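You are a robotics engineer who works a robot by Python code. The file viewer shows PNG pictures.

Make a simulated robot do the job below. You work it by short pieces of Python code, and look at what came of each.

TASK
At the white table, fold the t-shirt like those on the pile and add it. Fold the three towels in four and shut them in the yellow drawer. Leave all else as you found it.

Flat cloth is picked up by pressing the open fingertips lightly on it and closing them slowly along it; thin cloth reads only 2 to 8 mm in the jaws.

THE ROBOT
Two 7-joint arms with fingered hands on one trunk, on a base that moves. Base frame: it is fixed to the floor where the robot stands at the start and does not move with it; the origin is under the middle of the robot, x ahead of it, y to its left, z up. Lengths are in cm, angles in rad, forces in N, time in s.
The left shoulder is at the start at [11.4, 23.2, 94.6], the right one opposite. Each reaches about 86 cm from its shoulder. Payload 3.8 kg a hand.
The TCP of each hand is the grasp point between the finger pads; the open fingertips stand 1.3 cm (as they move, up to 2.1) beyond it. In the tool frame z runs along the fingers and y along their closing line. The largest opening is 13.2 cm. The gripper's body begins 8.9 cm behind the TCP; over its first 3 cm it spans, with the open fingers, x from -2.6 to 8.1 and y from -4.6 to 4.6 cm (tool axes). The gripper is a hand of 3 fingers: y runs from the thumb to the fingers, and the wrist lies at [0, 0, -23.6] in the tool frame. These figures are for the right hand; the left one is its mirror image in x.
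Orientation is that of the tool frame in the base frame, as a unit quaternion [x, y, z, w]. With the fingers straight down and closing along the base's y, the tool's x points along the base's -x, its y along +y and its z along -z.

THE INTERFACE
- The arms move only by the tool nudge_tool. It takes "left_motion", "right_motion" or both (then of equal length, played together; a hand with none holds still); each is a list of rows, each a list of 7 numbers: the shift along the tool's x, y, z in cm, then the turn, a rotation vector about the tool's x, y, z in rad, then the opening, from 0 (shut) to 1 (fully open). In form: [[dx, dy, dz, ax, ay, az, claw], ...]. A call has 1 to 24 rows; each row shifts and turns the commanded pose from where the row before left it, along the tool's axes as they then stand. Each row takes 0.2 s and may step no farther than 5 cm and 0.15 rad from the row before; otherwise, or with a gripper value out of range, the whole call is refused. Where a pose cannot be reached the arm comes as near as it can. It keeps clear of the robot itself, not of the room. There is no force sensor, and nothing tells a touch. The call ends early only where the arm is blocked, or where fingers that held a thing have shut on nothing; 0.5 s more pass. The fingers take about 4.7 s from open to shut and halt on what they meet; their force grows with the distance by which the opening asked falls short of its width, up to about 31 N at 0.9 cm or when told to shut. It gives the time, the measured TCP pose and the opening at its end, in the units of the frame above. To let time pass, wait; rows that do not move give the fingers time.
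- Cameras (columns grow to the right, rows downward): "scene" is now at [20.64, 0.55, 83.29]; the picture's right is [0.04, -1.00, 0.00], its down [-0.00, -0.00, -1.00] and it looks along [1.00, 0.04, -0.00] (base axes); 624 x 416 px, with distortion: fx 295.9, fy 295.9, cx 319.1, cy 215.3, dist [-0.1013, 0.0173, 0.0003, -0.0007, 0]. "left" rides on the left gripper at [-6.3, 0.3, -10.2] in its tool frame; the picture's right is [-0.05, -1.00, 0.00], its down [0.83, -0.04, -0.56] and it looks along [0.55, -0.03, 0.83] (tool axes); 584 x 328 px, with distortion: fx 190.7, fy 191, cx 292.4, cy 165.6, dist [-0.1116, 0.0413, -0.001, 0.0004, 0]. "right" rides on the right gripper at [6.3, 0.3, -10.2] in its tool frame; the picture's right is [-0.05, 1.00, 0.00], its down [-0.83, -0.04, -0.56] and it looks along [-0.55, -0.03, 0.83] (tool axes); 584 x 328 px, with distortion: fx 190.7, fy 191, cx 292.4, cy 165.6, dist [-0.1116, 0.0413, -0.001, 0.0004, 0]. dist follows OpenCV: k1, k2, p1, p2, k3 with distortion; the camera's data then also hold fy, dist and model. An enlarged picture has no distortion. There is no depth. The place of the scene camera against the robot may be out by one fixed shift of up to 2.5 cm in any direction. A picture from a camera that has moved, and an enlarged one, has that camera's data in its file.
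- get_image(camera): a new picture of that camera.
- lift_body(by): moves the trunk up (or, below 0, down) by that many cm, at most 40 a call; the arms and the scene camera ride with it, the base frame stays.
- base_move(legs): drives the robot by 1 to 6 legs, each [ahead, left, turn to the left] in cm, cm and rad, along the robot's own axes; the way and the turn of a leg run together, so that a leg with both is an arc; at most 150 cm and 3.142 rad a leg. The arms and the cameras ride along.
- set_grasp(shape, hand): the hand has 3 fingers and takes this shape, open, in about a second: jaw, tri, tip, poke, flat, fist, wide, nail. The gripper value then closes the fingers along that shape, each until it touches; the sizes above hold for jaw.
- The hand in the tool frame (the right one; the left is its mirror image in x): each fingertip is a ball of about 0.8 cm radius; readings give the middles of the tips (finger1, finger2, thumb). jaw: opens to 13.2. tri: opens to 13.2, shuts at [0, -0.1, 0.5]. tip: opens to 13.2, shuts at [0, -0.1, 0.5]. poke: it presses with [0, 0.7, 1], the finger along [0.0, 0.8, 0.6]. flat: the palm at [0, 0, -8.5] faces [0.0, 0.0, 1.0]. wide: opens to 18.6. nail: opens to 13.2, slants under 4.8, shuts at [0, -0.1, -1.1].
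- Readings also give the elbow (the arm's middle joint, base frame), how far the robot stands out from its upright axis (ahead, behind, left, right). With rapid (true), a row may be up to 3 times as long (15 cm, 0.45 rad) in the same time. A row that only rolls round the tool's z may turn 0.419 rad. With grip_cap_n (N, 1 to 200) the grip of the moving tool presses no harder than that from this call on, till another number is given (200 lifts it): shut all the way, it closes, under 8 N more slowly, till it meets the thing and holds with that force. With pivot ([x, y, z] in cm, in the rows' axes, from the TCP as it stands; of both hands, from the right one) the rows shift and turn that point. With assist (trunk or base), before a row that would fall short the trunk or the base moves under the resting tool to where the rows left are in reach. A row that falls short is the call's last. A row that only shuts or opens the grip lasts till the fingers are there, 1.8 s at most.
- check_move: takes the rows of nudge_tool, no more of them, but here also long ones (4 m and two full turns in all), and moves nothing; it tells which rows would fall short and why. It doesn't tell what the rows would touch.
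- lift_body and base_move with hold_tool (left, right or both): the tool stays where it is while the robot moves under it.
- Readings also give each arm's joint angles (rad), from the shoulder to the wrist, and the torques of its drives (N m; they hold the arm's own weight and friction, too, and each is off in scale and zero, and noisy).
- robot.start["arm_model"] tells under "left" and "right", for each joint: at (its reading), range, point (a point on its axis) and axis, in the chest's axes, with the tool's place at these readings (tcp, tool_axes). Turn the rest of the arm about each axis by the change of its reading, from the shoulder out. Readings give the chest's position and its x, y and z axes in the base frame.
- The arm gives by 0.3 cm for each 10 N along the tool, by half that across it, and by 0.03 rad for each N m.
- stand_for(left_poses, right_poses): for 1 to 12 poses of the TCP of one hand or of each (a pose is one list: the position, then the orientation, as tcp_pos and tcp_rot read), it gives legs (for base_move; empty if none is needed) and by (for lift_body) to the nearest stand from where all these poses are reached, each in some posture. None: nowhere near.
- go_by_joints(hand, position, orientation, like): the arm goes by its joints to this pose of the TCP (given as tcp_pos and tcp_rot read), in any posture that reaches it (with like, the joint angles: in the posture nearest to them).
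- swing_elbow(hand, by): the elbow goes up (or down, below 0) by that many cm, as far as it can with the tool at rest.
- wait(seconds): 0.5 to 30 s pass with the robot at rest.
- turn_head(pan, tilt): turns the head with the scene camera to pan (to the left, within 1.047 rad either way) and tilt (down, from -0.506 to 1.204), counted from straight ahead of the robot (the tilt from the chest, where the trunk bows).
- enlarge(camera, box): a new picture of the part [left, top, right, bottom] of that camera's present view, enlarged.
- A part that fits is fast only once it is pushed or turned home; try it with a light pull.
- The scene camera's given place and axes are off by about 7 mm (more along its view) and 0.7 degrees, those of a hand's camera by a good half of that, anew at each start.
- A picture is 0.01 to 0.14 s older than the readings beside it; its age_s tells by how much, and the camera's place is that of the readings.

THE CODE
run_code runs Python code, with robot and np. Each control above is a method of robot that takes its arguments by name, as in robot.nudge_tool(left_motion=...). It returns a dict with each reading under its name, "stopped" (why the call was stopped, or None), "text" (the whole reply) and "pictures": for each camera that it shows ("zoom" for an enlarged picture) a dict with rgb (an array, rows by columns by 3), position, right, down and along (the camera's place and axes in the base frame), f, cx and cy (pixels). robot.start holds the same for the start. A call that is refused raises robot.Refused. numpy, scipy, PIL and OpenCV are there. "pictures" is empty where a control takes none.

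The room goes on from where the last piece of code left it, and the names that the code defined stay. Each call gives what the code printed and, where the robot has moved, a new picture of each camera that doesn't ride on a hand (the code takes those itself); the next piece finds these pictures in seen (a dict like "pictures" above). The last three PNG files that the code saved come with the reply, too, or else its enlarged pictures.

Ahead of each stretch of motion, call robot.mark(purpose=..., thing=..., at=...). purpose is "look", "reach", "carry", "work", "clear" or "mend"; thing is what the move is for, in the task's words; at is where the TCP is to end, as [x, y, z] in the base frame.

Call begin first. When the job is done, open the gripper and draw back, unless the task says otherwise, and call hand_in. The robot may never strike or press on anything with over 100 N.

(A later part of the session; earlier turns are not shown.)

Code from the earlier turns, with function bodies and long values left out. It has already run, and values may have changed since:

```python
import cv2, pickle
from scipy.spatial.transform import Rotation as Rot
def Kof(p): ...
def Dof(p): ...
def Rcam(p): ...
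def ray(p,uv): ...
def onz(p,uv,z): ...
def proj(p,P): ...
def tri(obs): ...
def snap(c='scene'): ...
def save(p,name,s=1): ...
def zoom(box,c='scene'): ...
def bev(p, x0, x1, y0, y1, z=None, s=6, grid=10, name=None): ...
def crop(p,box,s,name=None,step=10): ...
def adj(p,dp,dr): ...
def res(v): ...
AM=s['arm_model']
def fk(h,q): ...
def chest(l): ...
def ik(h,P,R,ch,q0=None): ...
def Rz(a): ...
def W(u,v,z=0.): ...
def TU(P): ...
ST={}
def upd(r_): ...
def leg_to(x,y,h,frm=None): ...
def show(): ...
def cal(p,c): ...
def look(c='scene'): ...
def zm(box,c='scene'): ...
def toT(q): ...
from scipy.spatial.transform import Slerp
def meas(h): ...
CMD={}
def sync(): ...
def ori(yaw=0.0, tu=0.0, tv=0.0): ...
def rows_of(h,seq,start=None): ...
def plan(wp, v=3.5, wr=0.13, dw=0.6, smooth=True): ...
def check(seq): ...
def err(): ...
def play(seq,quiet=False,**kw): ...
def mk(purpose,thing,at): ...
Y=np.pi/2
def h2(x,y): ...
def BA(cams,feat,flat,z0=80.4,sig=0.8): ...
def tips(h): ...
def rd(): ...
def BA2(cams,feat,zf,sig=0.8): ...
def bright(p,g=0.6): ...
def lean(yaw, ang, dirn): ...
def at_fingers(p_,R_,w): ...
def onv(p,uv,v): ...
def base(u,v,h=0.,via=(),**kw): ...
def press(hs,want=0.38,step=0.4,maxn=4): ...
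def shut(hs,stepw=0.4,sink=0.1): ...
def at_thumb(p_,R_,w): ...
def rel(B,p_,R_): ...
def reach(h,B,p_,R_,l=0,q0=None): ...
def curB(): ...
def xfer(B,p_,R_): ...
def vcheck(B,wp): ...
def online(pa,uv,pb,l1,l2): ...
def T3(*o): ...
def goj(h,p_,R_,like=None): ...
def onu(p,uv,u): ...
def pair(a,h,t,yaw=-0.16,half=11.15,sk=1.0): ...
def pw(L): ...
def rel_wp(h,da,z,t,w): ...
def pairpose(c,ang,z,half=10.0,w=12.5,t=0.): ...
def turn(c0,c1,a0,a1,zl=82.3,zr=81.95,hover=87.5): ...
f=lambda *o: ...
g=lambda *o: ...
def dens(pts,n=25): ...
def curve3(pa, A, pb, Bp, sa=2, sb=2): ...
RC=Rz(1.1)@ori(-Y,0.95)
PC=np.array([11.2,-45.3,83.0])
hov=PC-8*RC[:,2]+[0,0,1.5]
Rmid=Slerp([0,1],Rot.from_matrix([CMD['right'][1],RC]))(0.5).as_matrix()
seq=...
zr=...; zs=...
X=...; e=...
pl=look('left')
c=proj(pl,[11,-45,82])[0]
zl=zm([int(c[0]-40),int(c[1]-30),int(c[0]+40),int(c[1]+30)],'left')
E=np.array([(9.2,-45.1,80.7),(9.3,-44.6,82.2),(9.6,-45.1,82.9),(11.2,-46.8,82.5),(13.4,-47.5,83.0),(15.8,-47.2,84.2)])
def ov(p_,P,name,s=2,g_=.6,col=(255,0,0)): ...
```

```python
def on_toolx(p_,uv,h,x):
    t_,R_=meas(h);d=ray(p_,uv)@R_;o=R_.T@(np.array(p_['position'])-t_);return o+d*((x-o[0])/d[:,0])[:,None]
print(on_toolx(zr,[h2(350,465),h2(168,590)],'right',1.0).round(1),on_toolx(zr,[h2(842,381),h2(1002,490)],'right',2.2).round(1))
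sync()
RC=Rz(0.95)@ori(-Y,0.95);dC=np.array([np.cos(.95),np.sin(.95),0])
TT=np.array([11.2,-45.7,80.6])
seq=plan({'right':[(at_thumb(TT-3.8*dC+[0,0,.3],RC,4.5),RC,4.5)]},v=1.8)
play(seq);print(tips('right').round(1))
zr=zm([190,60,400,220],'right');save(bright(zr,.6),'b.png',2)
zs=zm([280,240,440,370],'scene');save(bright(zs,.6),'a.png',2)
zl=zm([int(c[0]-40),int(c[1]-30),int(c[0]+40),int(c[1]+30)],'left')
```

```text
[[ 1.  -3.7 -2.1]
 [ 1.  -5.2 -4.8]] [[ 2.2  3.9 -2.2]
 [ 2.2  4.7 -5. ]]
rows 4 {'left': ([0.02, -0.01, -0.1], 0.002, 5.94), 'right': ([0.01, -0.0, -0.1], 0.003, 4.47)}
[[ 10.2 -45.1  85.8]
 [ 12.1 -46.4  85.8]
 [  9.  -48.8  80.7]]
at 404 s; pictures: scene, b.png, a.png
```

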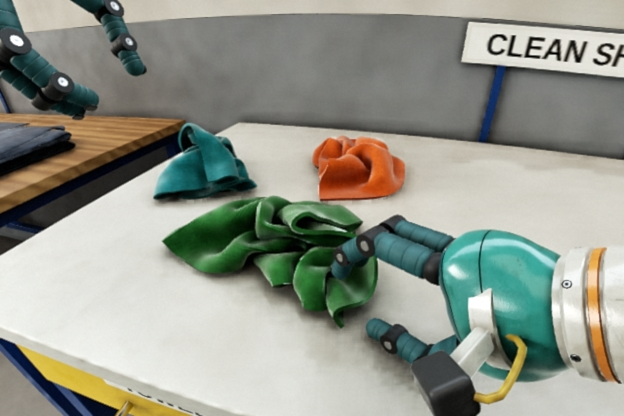

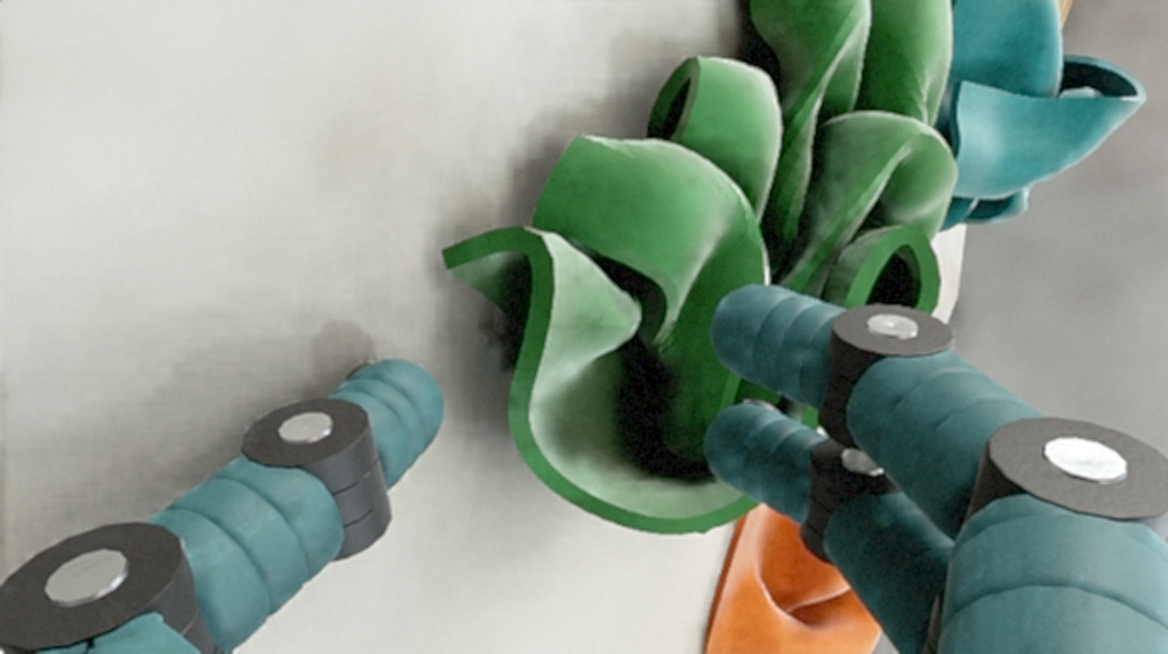

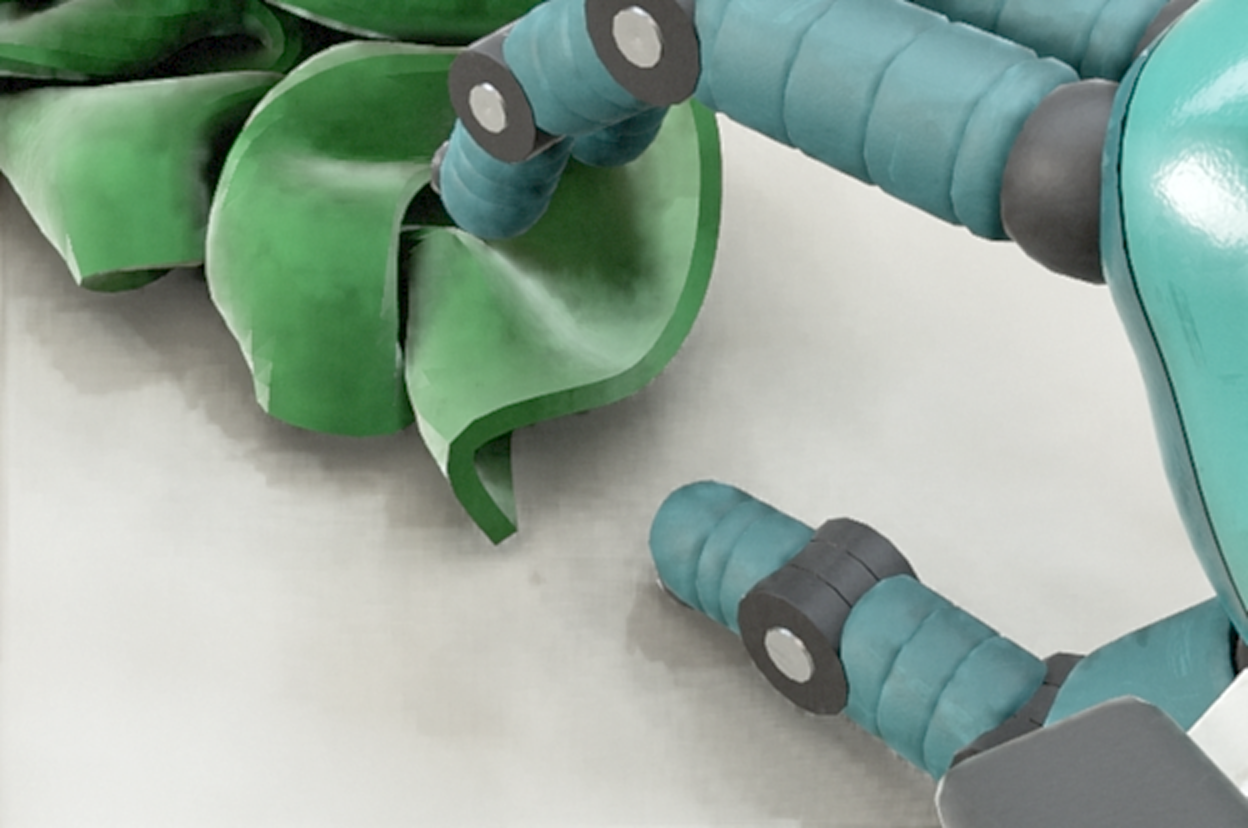

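```python
print((proj(zs,tips('right'))*2).round(), onz(zs,[h2(708,538)],81.0).round(1))
T1=np.array([11.1,-45.9,80.5])
wp={'right':[(at_thumb(T1-2*dC,RC,4.5),RC,4.5),(at_thumb(T1,RC,4.2),RC,4.2),(at_thumb(T1+[0,0,.5],RC,0.3),RC,0.0)]}
seq=plan(wp,v=1.0,dw=0.5)
play(seq);play({'right':[(CMD['right'][0],RC,0.)]});rd()
zr=zm([190,60,400,220],'right');save(bright(zr,.6),'b.png',2)
zs=zm([280,240,440,370],'scene');save(bright(zs,.6),'a.png',2)
```

```text
[[531. 236.]
 [639. 163.]
 [753. 604.]] [[  9.7 -48.1  81. ]]
rows 12 {'left': ([0.01, -0.01, -0.1], 0.002, 5.94), 'right': ([-0.02, -0.02, -0.06], 0.003, 0.0)}
rows 1 {'left': ([0.01, -0.02, -0.11], 0.002, 5.94), 'right': ([-0.01, -0.0, -0.04], 0.003, 0.0)}
  left dz -0.11 w 5.94 tips [ 3.74  0.46  3.82  0.48 -3.92  0.42] tq [9.36, 8.84, 6.47, -0.79, 0.07, 0.49, -0.03]
  right dz -0.04 w 0.0 tips [ 0.58  0.59  0.53  0.61 -0.6   0.56] tq [9.91, 1.68, 3.68, 5.05, 0.03, 0.64, 0.01]
at 408 s; pictures: scene, b.png, a.png
```

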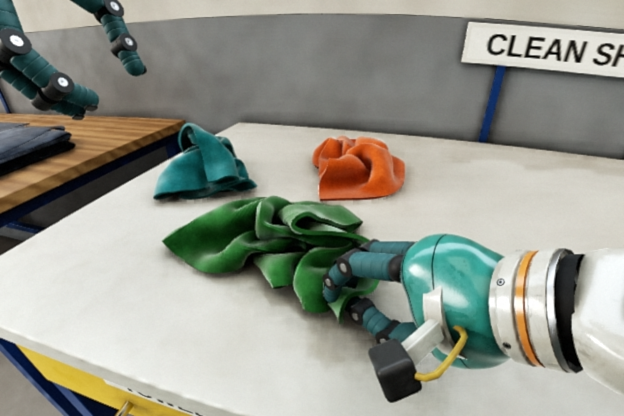

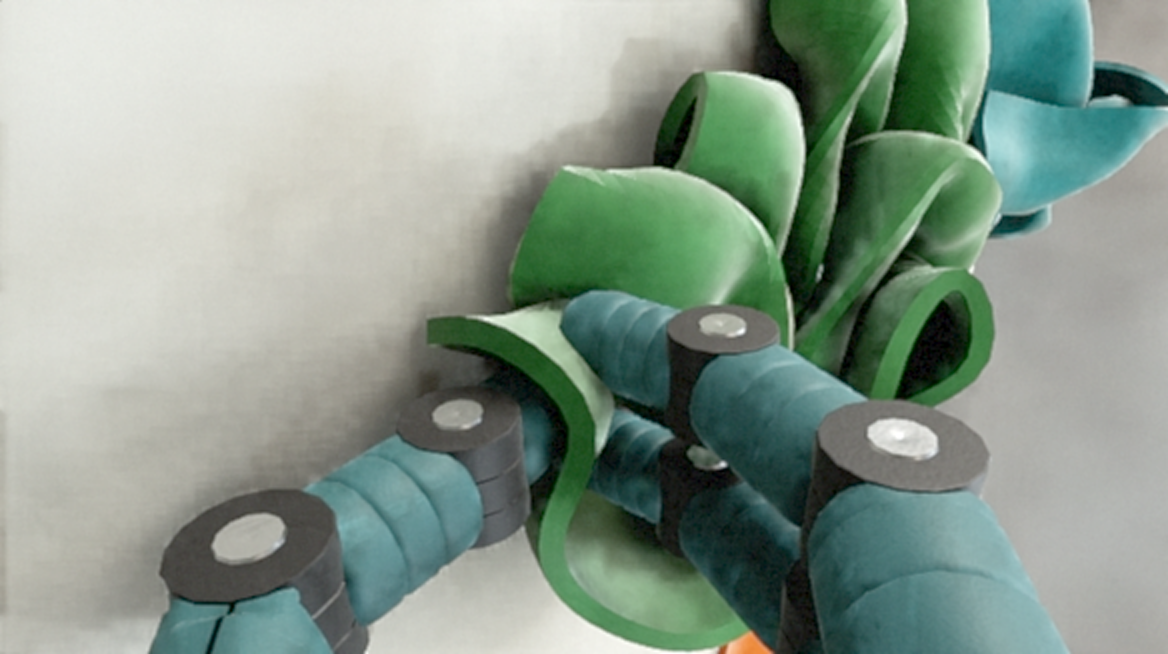

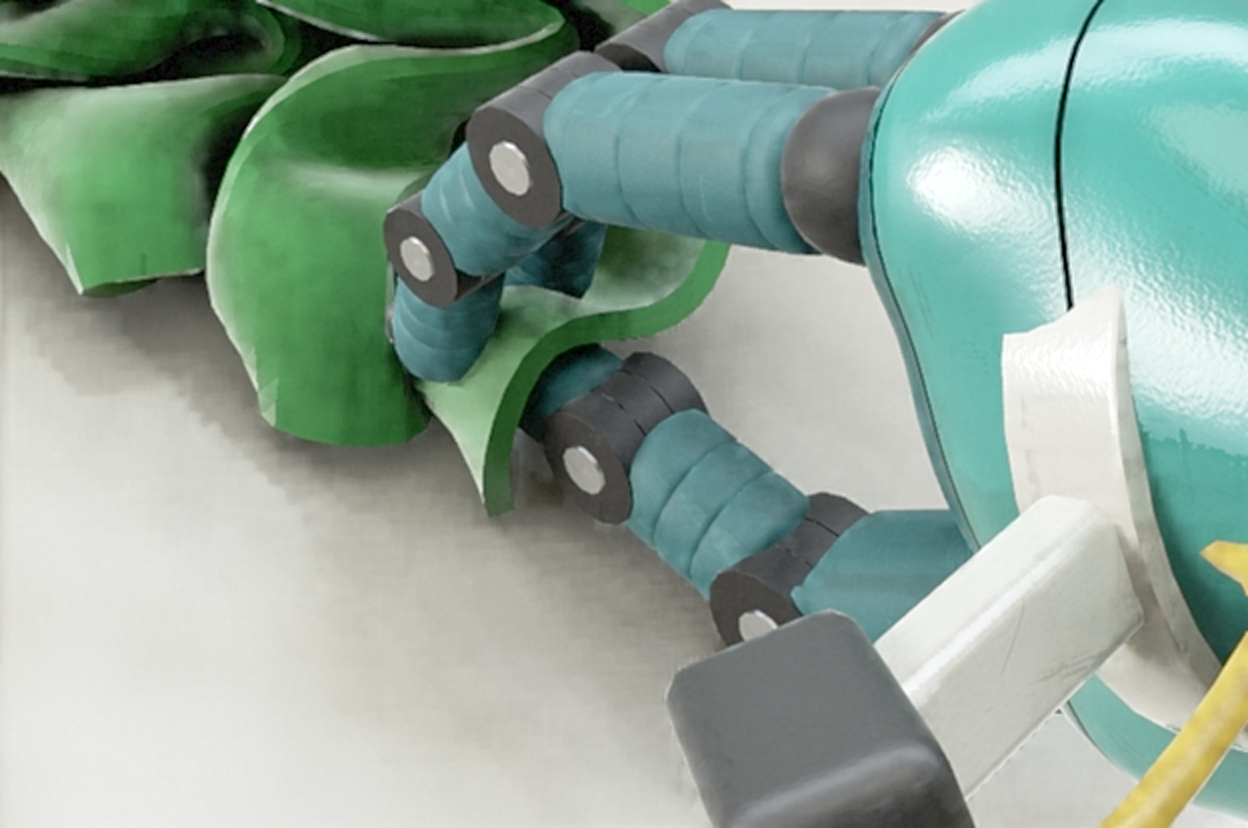

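```python
sync()
mk('work','green towel',(22,-60,137))
R1=Slerp([0,1],Rot.from_matrix([RC,ori(Y,0.6)]))
wp={'right':[((12,-46,92),R1(.12).as_matrix()),((16,-50,112),R1(.55).as_matrix()),((22,-58,137),ori(Y,0.6))]}
seq=plan(wp,v=[1.8,2.6,3.0],wr=.14)
if 'every row' in check(seq):
    play(seq)
    upd(robot.turn_head(pan=-0.15,tilt=-0.12));show()
    p=look('scene');save(bright(p,.7),'a.png',2)
    pl=look('left');pr=look('right')
    save(np.vstack([bright(pl['rgb'],.7),bright(pr['rgb'],.7)]),'b.png',2)
```

```text
check: every row is in reach
right fingertips at the last pose, as now bent (base frame): [[84.4, -29.8, 136.1], [84.6, -27.4, 136.2], [85.4, -28.7, 136.9]]
rows 23 {'left': ([0.01, 0.0, 0.01], 0.0, 5.94), 'right': ([-0.04, 0.07, 0.08], 0.007, 0.0)}
left T [ 14.04 -22.07 100.93] rot [-0.665, 0.705, -0.241, -0.042] w 5.94 q [1.023, 1.63, -0.855, 2.056, 1.817, -1.021, -2.464]
right T [ 21.91 -58.   137.04] rot [-0.656, 0.694, -0.216, 0.203] w 0.0 q [2.236, 0.803, -1.096, 1.304, 1.545, -1.81, -2.15]
base [33.74, -17.88, -0.067] [-29.5  -50.24   0.  ] trunk [-48.1, 0.0] clock 415.2
at 417 s; pictures: scene, a.png, b.png
```

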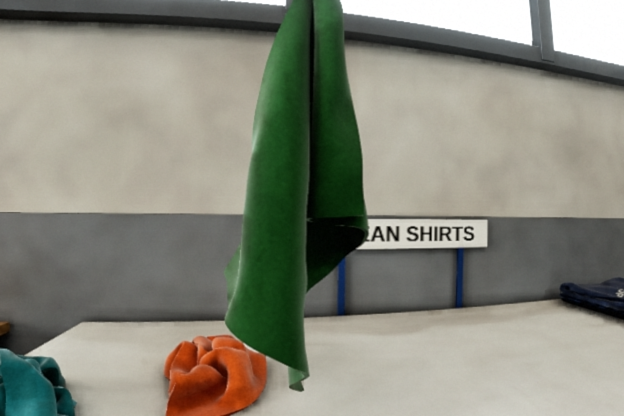

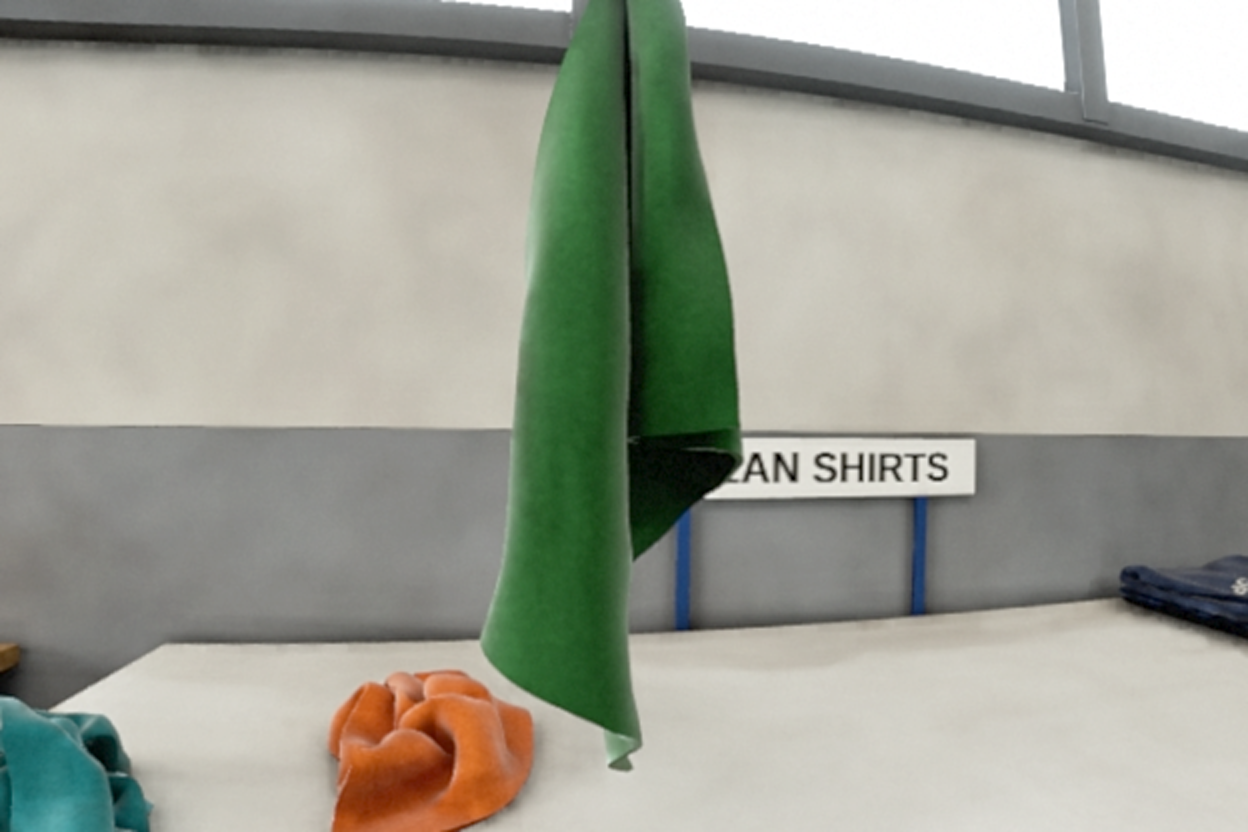

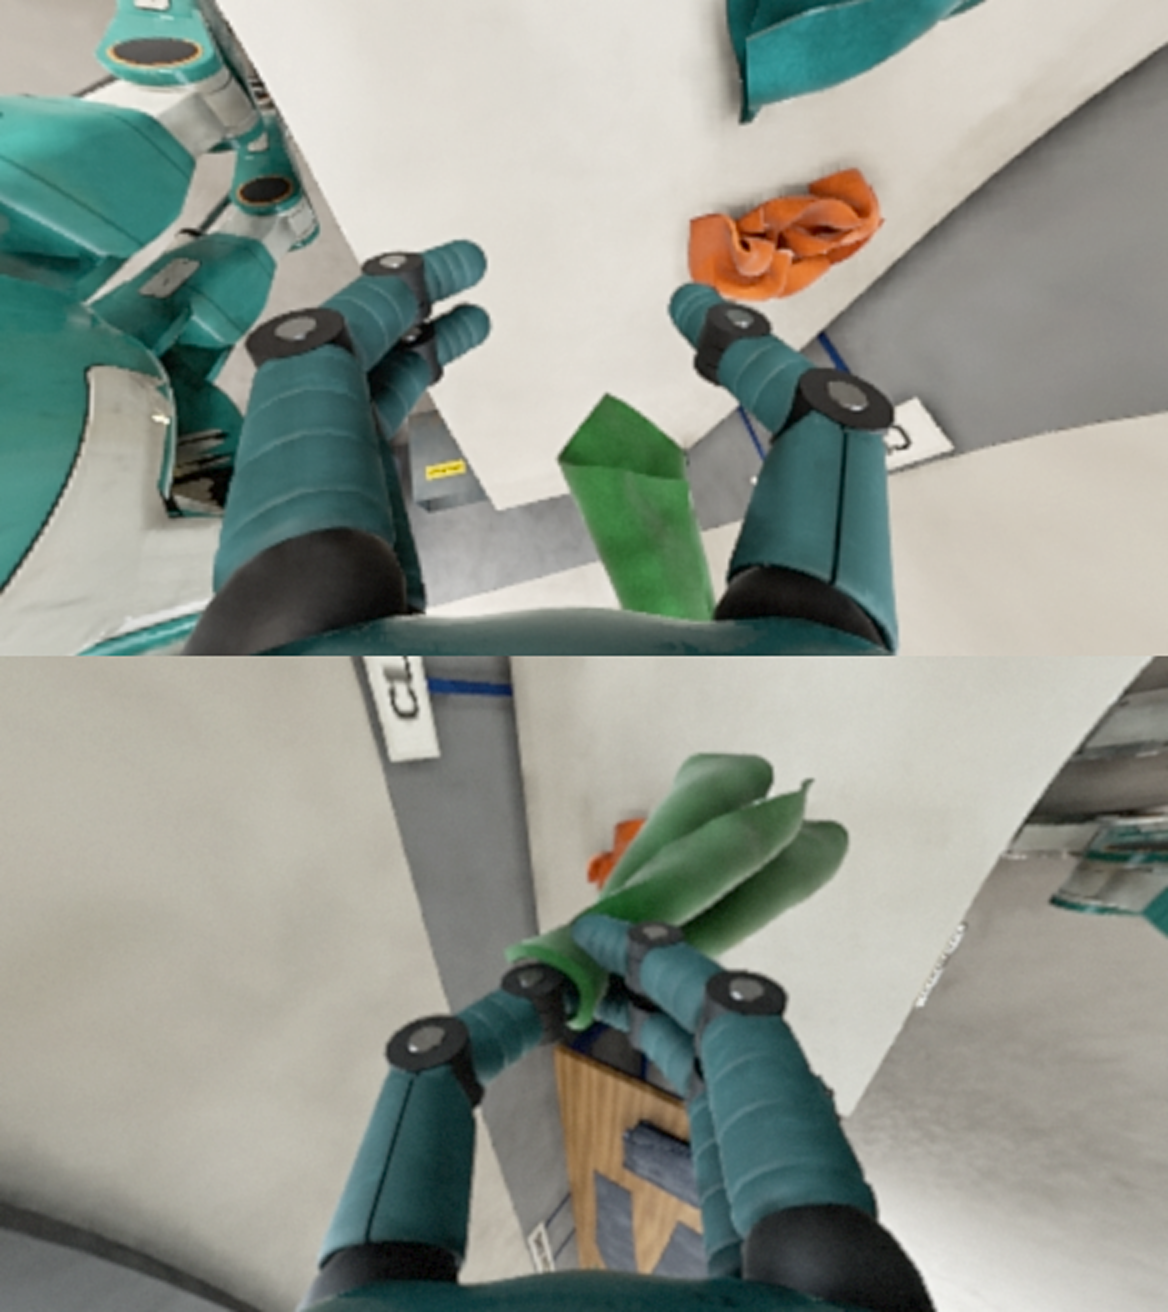

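```python
zs=zm([200,170,400,400],'scene');save(bright(zs,.5),'a.png',2)
zl=zm([255,180,385,320],'left');save(bright(zl,.5),'b.png',2)
zr=zm([240,35,440,200],'right');save(bright(zr,.5),'c.png',2)
```

```text
at 422 s; pictures: a.png, b.png, c.png
```

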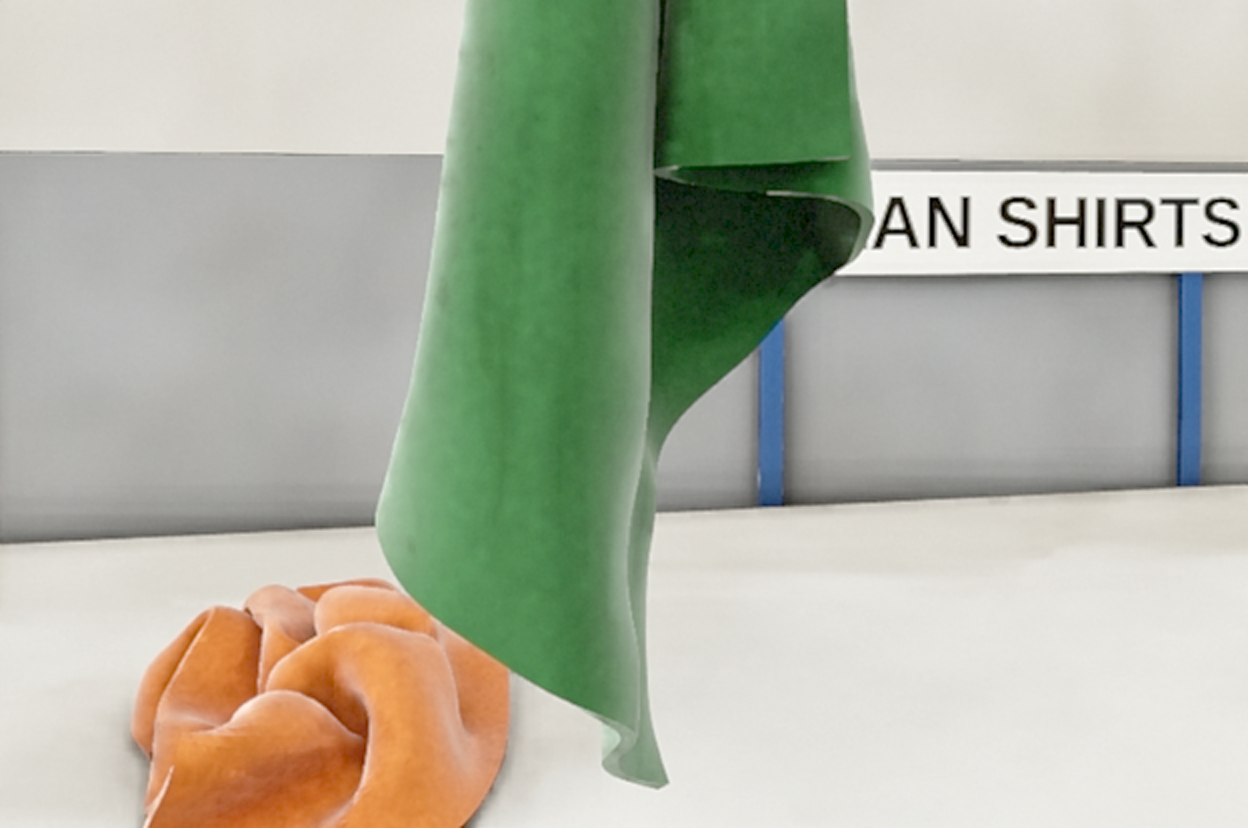

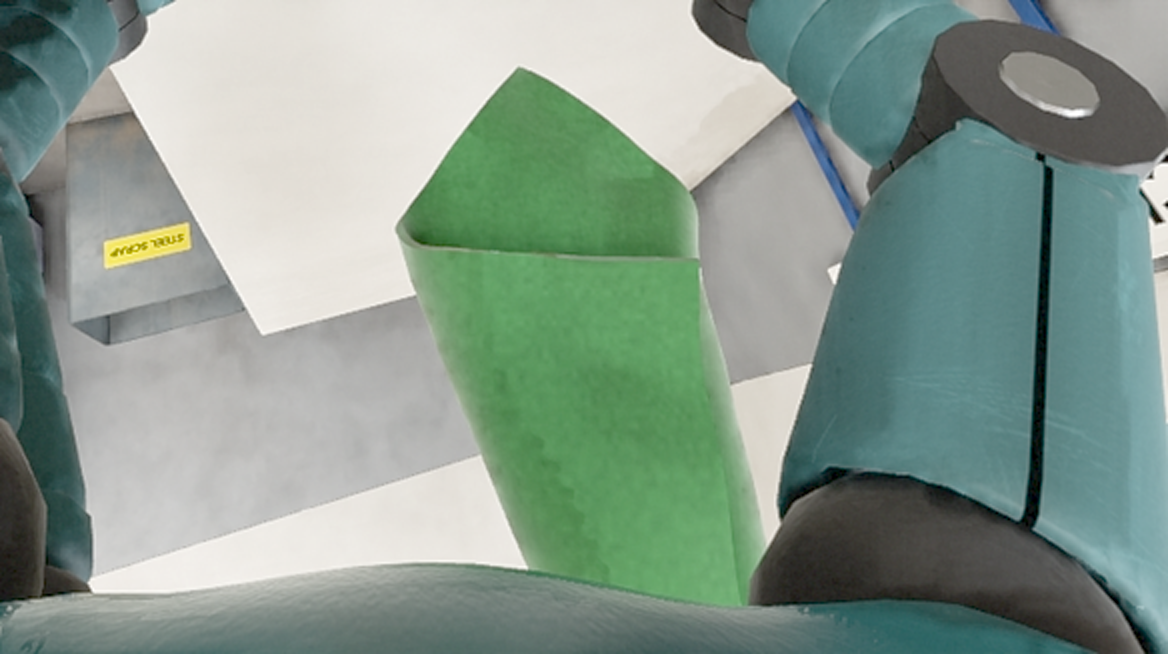

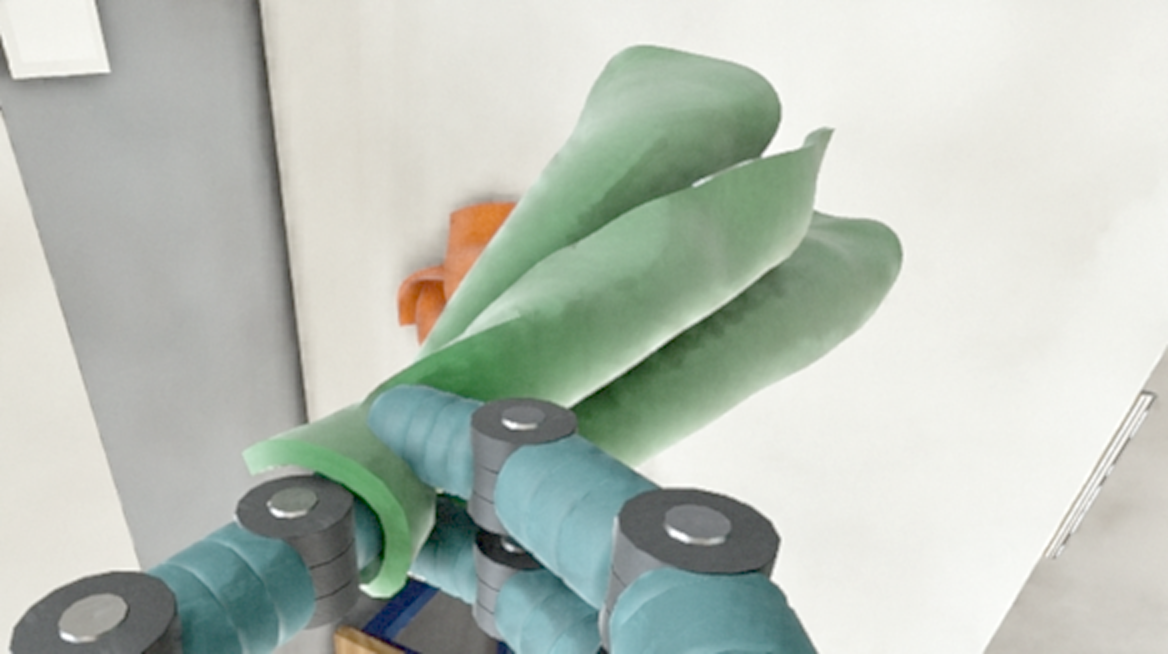

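```python
print('B',g((zs,(848,157)),(zr,(830,130))))
print('low',g((zs,(667,785)),(zl,(520,68))))
print('fold L',g((zs,(378,525)),(zl,(415,243))))
for vv in(-50,-52,-54,-56): print(onv(zl,[h2(698,260),h2(742,595),h2(550,253)],vv).round(1).tolist(), (proj(zs,onv(zl,[h2(698,260)],vv))*2).round())
print(zl['position'])
```

```text
B ([19.5, -60.6, 110.2], [0.07, 0.07])
low ([24.8, -56.4, 90.0], [0.09, 0.09])
fold L ([15.9, -48.4, 100.9], [0.99, 0.99])
[[27.9, -50.0, 103.4], [24.5, -50.0, 114.7], [21.4, -50.0, 101.5]] [[472. 353.]]
[[28.8, -52.0, 103.2], [25.2, -52.0, 115.1], [22.0, -52.0, 101.1]] [[531. 353.]]
[[29.7, -54.0, 103.0], [25.9, -54.0, 115.5], [22.5, -54.0, 100.8]] [[586. 353.]]
[[30.6, -56.0, 102.7], [26.6, -56.0, 115.9], [23.0, -56.0, 100.5]] [[638. 353.]]
[ 11.41 -12.45 107.63]
at 422 s; pictures: none, as the robot has not moved
```

```python
print(np.round(AM['left']['range'],2).tolist());print(np.round(AM['right']['range'],2).tolist())
def frame(z,y):
    z=np.array(z,float);z/=np.linalg.norm(z);y=np.array(y,float);y-=z*(y@z);y/=np.linalg.norm(y);return np.c_[np.cross(y,z),y,z]
def side(az,e,sgn=1):
    # hand meets a hanging free edge that points to azimuth az; fingers on its counter-clockwise side if sgn=1
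    d=np.array([np.cos(az),np.sin(az),0]);n=np.array([-d[1],d[0],0])*sgn
    return frame(-d*np.cos(e)-np.array([0,0,np.sin(e)]),n)
def ikr(h,B,p_,R_,q0=None):
    P,Rr=rel(B,p_,R_);q,e=ik(h,P,Rr,chest(0),ST[h+'_joint angles'] if q0 is None else q0);return f'e={e:.1f} q={q.round(1).tolist()}'
B0=(0,0,0)
for a in(0.8,1.2,1.6,1.9):
  for t in(0.6,1.0):
    print('R',a,t,ikr('right',B0,(48,-5,134),Rz(a)@ori(Y,t)))
for az in(0.7,1.0,1.3,1.6,1.9):
  for e in(0.1,0.5):
    print('L',az,e,ikr('left',B0,(48+6*np.cos(az),-5+6*np.sin(az),103),side(az,e)))
```

```text
[[-1.15, 2.97], [-0.4, 2.57], [-2.57, 2.57], [0.03, 2.51], [-2.86, 2.86], [-2.01, 2.01], [-3.0, 3.0]]
[[-1.15, 2.97], [-0.4, 2.57], [-2.57, 2.57], [0.03, 2.51], [-2.86, 2.86], [-2.01, 2.01], [-3.0, 3.0]]
R 0.8 0.6 e=0.0 q=[2.0, 0.9, -0.8, 1.5, 1.7, -1.7, -2.8]
R 0.8 1.0 e=0.0 q=[1.8, 1.1, -0.7, 1.9, 1.6, -1.2, -2.6]
R 1.2 0.6 e=4.8 q=[1.7, 0.7, -0.3, 1.5, 1.6, -2.0, -3.0]
R 1.2 1.0 e=3.8 q=[1.5, 0.8, -0.2, 1.8, 1.6, -1.6, -3.0]
R 1.6 0.6 e=12.9 q=[1.7, 0.6, -0.2, 1.6, 1.7, -2.0, -3.0]
R 1.6 1.0 e=11.8 q=[1.5, 0.4, 0.1, 1.7, 1.6, -2.0, -3.0]
R 1.9 0.6 e=18.9 q=[1.6, 0.6, -0.2, 1.7, 1.9, -2.0, -3.0]
R 1.9 1.0 e=17.0 q=[1.5, 0.4, 0.2, 1.7, 1.8, -2.0, -3.0]
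L 0.7 0.1 e=9.4 q=[1.2, 0.3, -0.3, 0.7, 2.0, -2.0, -3.0]
L 0.7 0.5 e=8.0 q=[1.3, 0.3, -0.4, 0.9, 1.8, -2.0, -3.0]
L 1.0 0.1 e=3.3 q=[1.1, 0.2, 0.0, 0.8, 1.7, -2.0, -3.0]
L 1.0 0.5 e=1.6 q=[1.2, 0.3, -0.1, 0.8, 1.6, -2.0, -3.0]
L 1.3 0.1 e=0.0 q=[1.0, 0.5, -0.5, 1.1, 2.2, -1.4, -3.0]
L 1.3 0.5 e=0.0 q=[1.2, 0.7, -0.8, 1.3, 2.2, -1.3, -2.8]
L 1.6 0.1 e=0.0 q=[0.8, 0.8, -0.6, 1.6, 2.3, -0.9, -2.8]
L 1.6 0.5 e=0.0 q=[1.1, 0.9, -0.9, 1.7, 2.1, -0.9, -2.4]
L 1.9 0.1 e=0.0 q=[0.7, 0.9, -0.7, 2.0, 2.0, -0.3, -2.4]
L 1.9 0.5 e=0.0 q=[1.1, 1.0, -0.9, 2.0, 1.5, -0.6, -1.7]
at 422 s; pictures: none, as the robot has not moved
```

```python
res=[]
for x in(36,42,48):
  for y in(-20,-10,0,10,20):
    for t in (0.6,0.9):
      amax=0
      for a in np.arange(0.6,1.6,0.1):
        P,Rr=rel(B0,(x,y,134),Rz(a)@ori(Y,t));q,e=ik('right',P,Rr,chest(0),ST['right_joint angles'])
        if e<0.2 and q[6]>-2.9 and q[5]>-1.92: amax=a
        else: break
      out=[]
      for e_ in(0.2,0.5,0.8):
        azm=9
        for az in np.arange(1.5,0.2,-0.1):
          P,Rr=rel(B0,(x+6*np.cos(az+.8),y+6*np.sin(az+.8),103),side(az,e_));q,e=ik('left',P,Rr,chest(0),ST['left_joint angles'])
          if e<0.2 and q[6]>-2.93 and q[5]>-1.92: azm=az
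          else: break
        out.append(round(azm,1))
      print(x,y,t,'az max',round(amax-.24,2),'left az min',out)
```

```text
36 -20 0.6 az max 0.66 left az min [np.float64(0.9), np.float64(0.8), np.float64(0.7)]
36 -20 0.9 az max 0.76 left az min [np.float64(0.9), np.float64(0.8), np.float64(0.7)]
36 -10 0.6 az max 0.86 left az min [np.float64(1.0), np.float64(0.8), np.float64(0.7)]
36 -10 0.9 az max 0.96 left az min [np.float64(1.0), np.float64(0.8), np.float64(0.7)]
36 0 0.6 az max 0.96 left az min [np.float64(1.1), np.float64(0.9), np.float64(0.8)]
36 0 0.9 az max 1.06 left az min [np.float64(1.1), np.float64(0.9), np.float64(0.8)]
36 10 0.6 az max 1.06 left az min [np.float64(1.4), np.float64(1.2), np.float64(1.0)]
36 10 0.9 az max 1.16 left az min [np.float64(1.4), np.float64(1.2), np.float64(1.0)]
36 20 0.6 az max 0.96 left az min [9, 9, np.float64(1.5)]
36 20 0.9 az max 1.16 left az min [9, 9, np.float64(1.5)]
42 -20 0.6 az max 0.56 left az min [np.float64(1.1), np.float64(0.9), np.float64(0.8)]
42 -20 0.9 az max 0.56 left az min [np.float64(1.1), np.float64(0.9), np.float64(0.8)]
42 -10 0.6 az max 0.76 left az min [np.float64(1.1), np.float64(0.9), np.float64(0.8)]
42 -10 0.9 az max 0.76 left az min [np.float64(1.1), np.float64(0.9), np.float64(0.8)]
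42 0 0.6 az max 0.86 left az min [np.float64(1.3), np.float64(1.0), np.float64(0.9)]
42 0 0.9 az max 0.86 left az min [np.float64(1.3), np.float64(1.0), np.float64(0.9)]
42 10 0.6 az max 0.86 left az min [np.float64(1.4), np.float64(1.2), np.float64(1.1)]
42 10 0.9 az max 0.96 left az min [np.float64(1.4), np.float64(1.2), np.float64(1.1)]
42 20 0.6 az max 0.86 left az min [9, 9, np.float64(1.4)]
42 20 0.9 az max 0.96 left az min [9, 9, np.float64(1.4)]
48 -20 0.6 az max 0.36 left az min [np.float64(1.2), np.float64(1.1), np.float64(1.0)]
48 -20 0.9 az max 0.46 left az min [np.float64(1.2), np.float64(1.1), np.float64(1.0)]
48 -10 0.6 az max 0.56 left az min [np.float64(1.2), np.float64(1.1), np.float64(1.0)]
48 -10 0.9 az max 0.66 left az min [np.float64(1.2), np.float64(1.1), np.float64(1.0)]
48 0 0.6 az max 0.66 left az min [np.float64(1.4), np.float64(1.2), np.float64(1.0)]
48 0 0.9 az max 0.76 left az min [np.float64(1.4), np.float64(1.2), np.float64(1.0)]
48 10 0.6 az max 0.66 left az min [9, np.float64(1.3), np.float64(1.2)]
48 10 0.9 az max 0.86 left az min [9, np.float64(1.3), np.float64(1.2)]
48 20 0.6 az max 0.66 left az min [9, np.float64(1.5), np.float64(1.4)]
48 20 0.9 az max 0.86 left az min [9, np.float64(1.5), np.float64(1.4)]
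at 422 s; pictures: none, as the robot has not moved
```

```python
mk('work','green towel',(6,-104,135))
base(-32,-98,0.)
B=curB()
PR=np.array([B[0]+38.5,B[1]-6,135]);RR=Rz(1.15)@ori(Y,0.85)
Gest=PR+Rz(1.15)@np.array([4.5,6.0,-31.5])
RL=side(1.05,0.55)
pre=Gest-13*RL[:,2]+[0,3,0]
print(PR,Gest,pre)
seq=plan({'right':[(PR,RR)],'left':[(pre,RL,6.0)]},v=1.6,wr=.09)
if 'every row' in check(seq):
    play(seq);upd(robot.turn_head(pan=0.1,tilt=-0.12));show()
    p=look('scene');save(bright(p,.7),'a.png',2)
    pl=look('left');pr=look('right')
    save(np.vstack([bright(pl['rgb'],.7),bright(pr['rgb'],.7)]),'b.png',2)
```

```text
base [-31.8  -97.91] 0.0
[   6.7  -103.91  135.  ] [  3.07 -97.35 103.5 ] [  8.58 -84.74 110.29]
check: every row is in reach
left fingertips at the last pose, as now bent (base frame): [[66.7, -52.4, 109.0], [65.9, -53.4, 111.1], [72.8, -57.0, 110.1]]
right fingertips at the last pose, as now bent (base frame): [[67.7, -74.1, 134.4], [65.6, -72.9, 134.2], [66.9, -73.1, 135.0]]
rows 13 {'left': ([-0.03, 0.06, 0.04], 0.005, 5.94), 'right': ([-0.08, -0.05, 0.01], 0.003, 0.0)}
left T [  8.57 -84.71 110.3 ] rot [-0.416, 0.769, -0.23, -0.429] w 5.94 q [1.15, 1.018, -0.646, 1.524, 2.368, -1.641, -2.806]
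right T [   6.67 -103.94  135.01] rot [0.885, -0.217, 0.098, -0.4] w 0.0 q [1.772, 1.154, -0.578, 1.85, 1.995, -1.412, -2.941]
base [28.6, -65.34, -0.06] [-31.79 -97.92   0.  ] trunk [-48.1, 0.0] clock 432.2
at 434 s; pictures: scene, a.png, b.png
```

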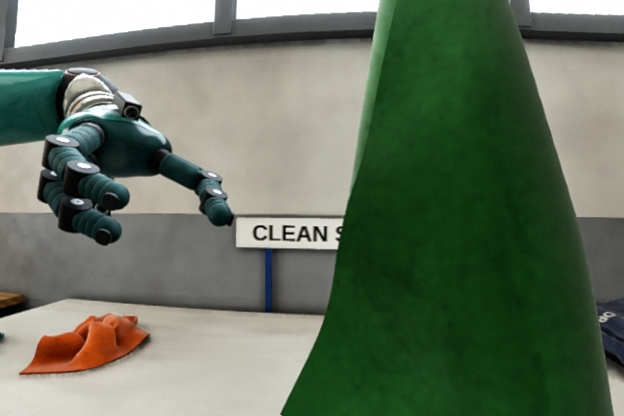

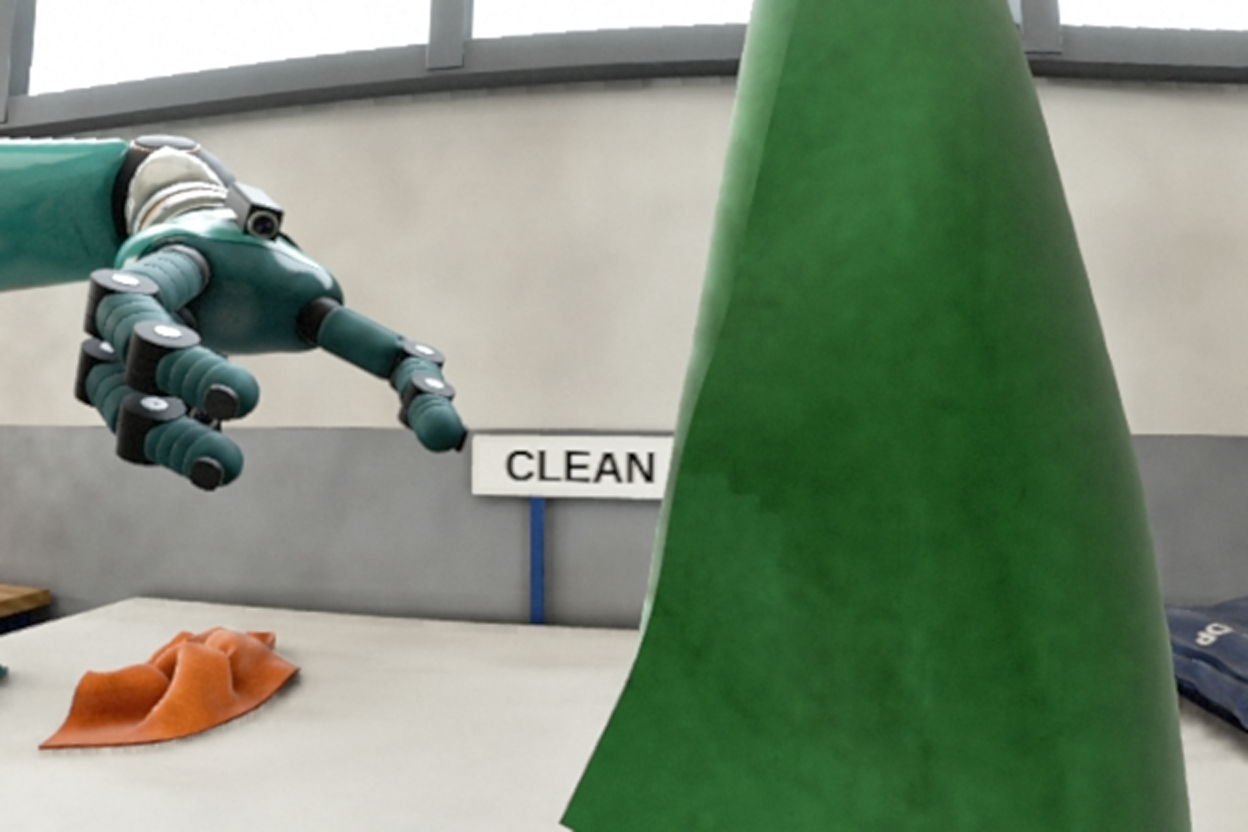

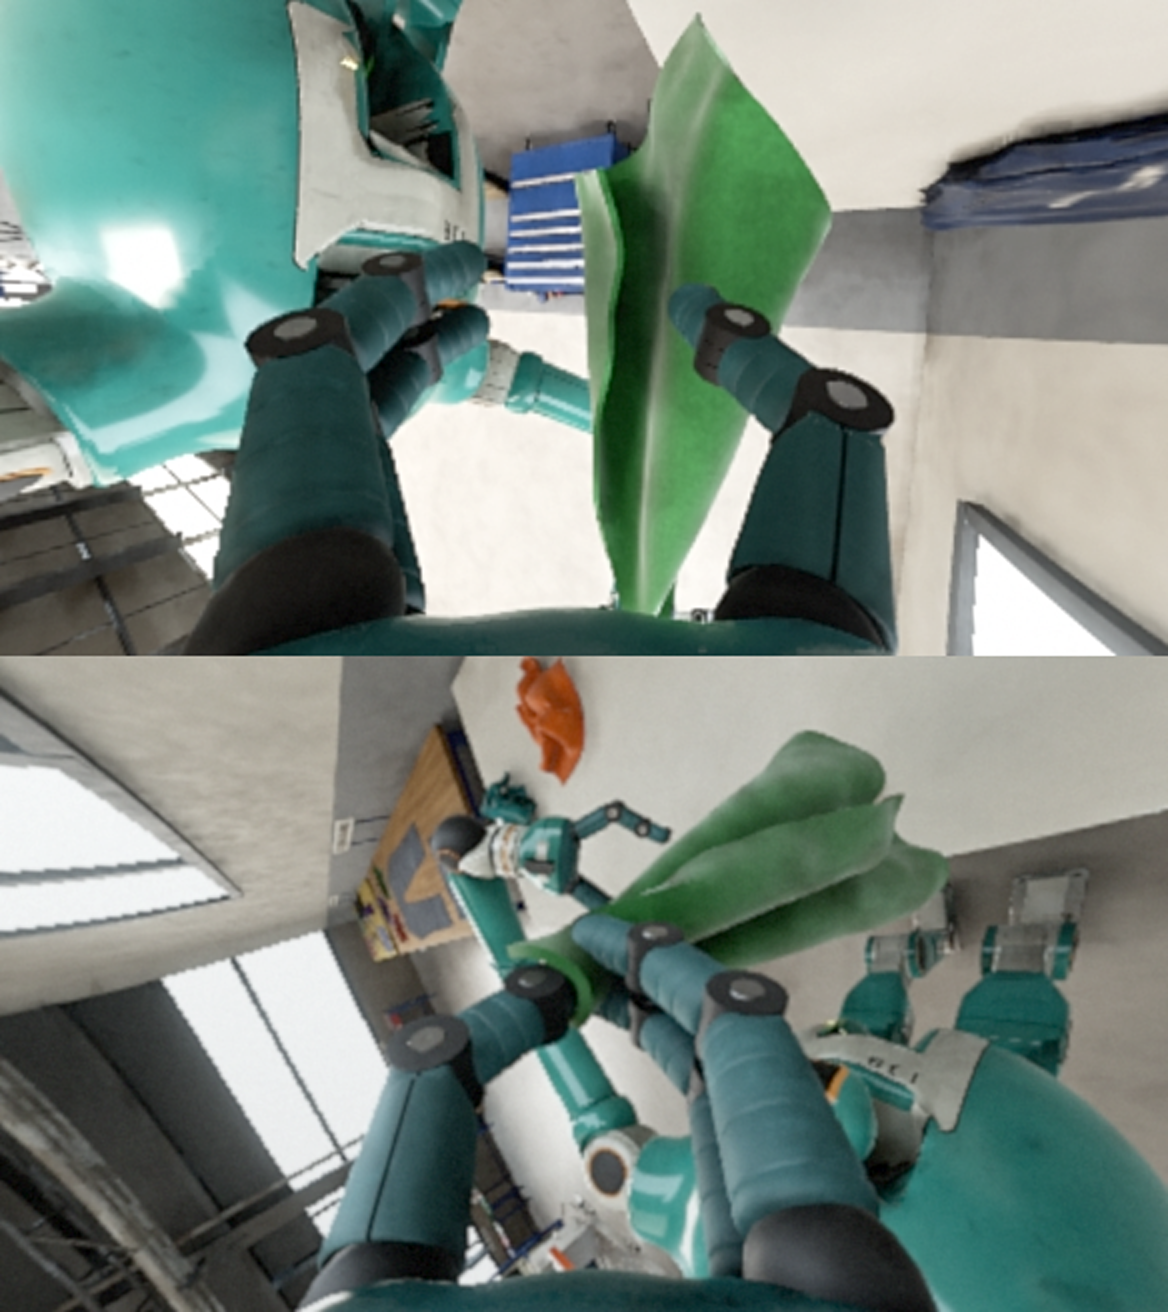

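```python
p=look('scene');pl=look('left')
zl=zm([260,60,350,200],'left');save(bright(zl,.6),'b.png',2)
zs=zm([250,270,400,416],'scene');save(bright(zs,.6),'a.png',2)
print('D',g((p,(560,823)),(pl,(600,172))))
X,e=curve3(p,[(560,823),(600,740),(640,650),(660,570),(680,450),(705,370)],pl,[(600,172),(612,200),(622,245),(617,290),(610,370),(603,440)]);print(np.c_[X,e][::3].round(1))
```

```text
D ([3.8, -93.7, 101.4], [0.84, 0.84])
[[  3.8 -93.7 101.4   1.7]
 [  4.2 -93.8 101.7   0.7]
 [  4.5 -94.  102.3   0. ]
 [  4.9 -94.5 103.4   0. ]
 [  5.1 -95.  104.5   0. ]
 [  5.3 -95.2 105.5   0. ]
 [  5.3 -95.5 106.6   0. ]
 [  5.  -95.7 108.2   0. ]
 [  4.8 -96.  109.7   0. ]
 [  4.7 -96.3 110.7   0. ]
 [  4.5 -96.6 111.6   0.1]]
at 437 s; pictures: b.png, a.png
```

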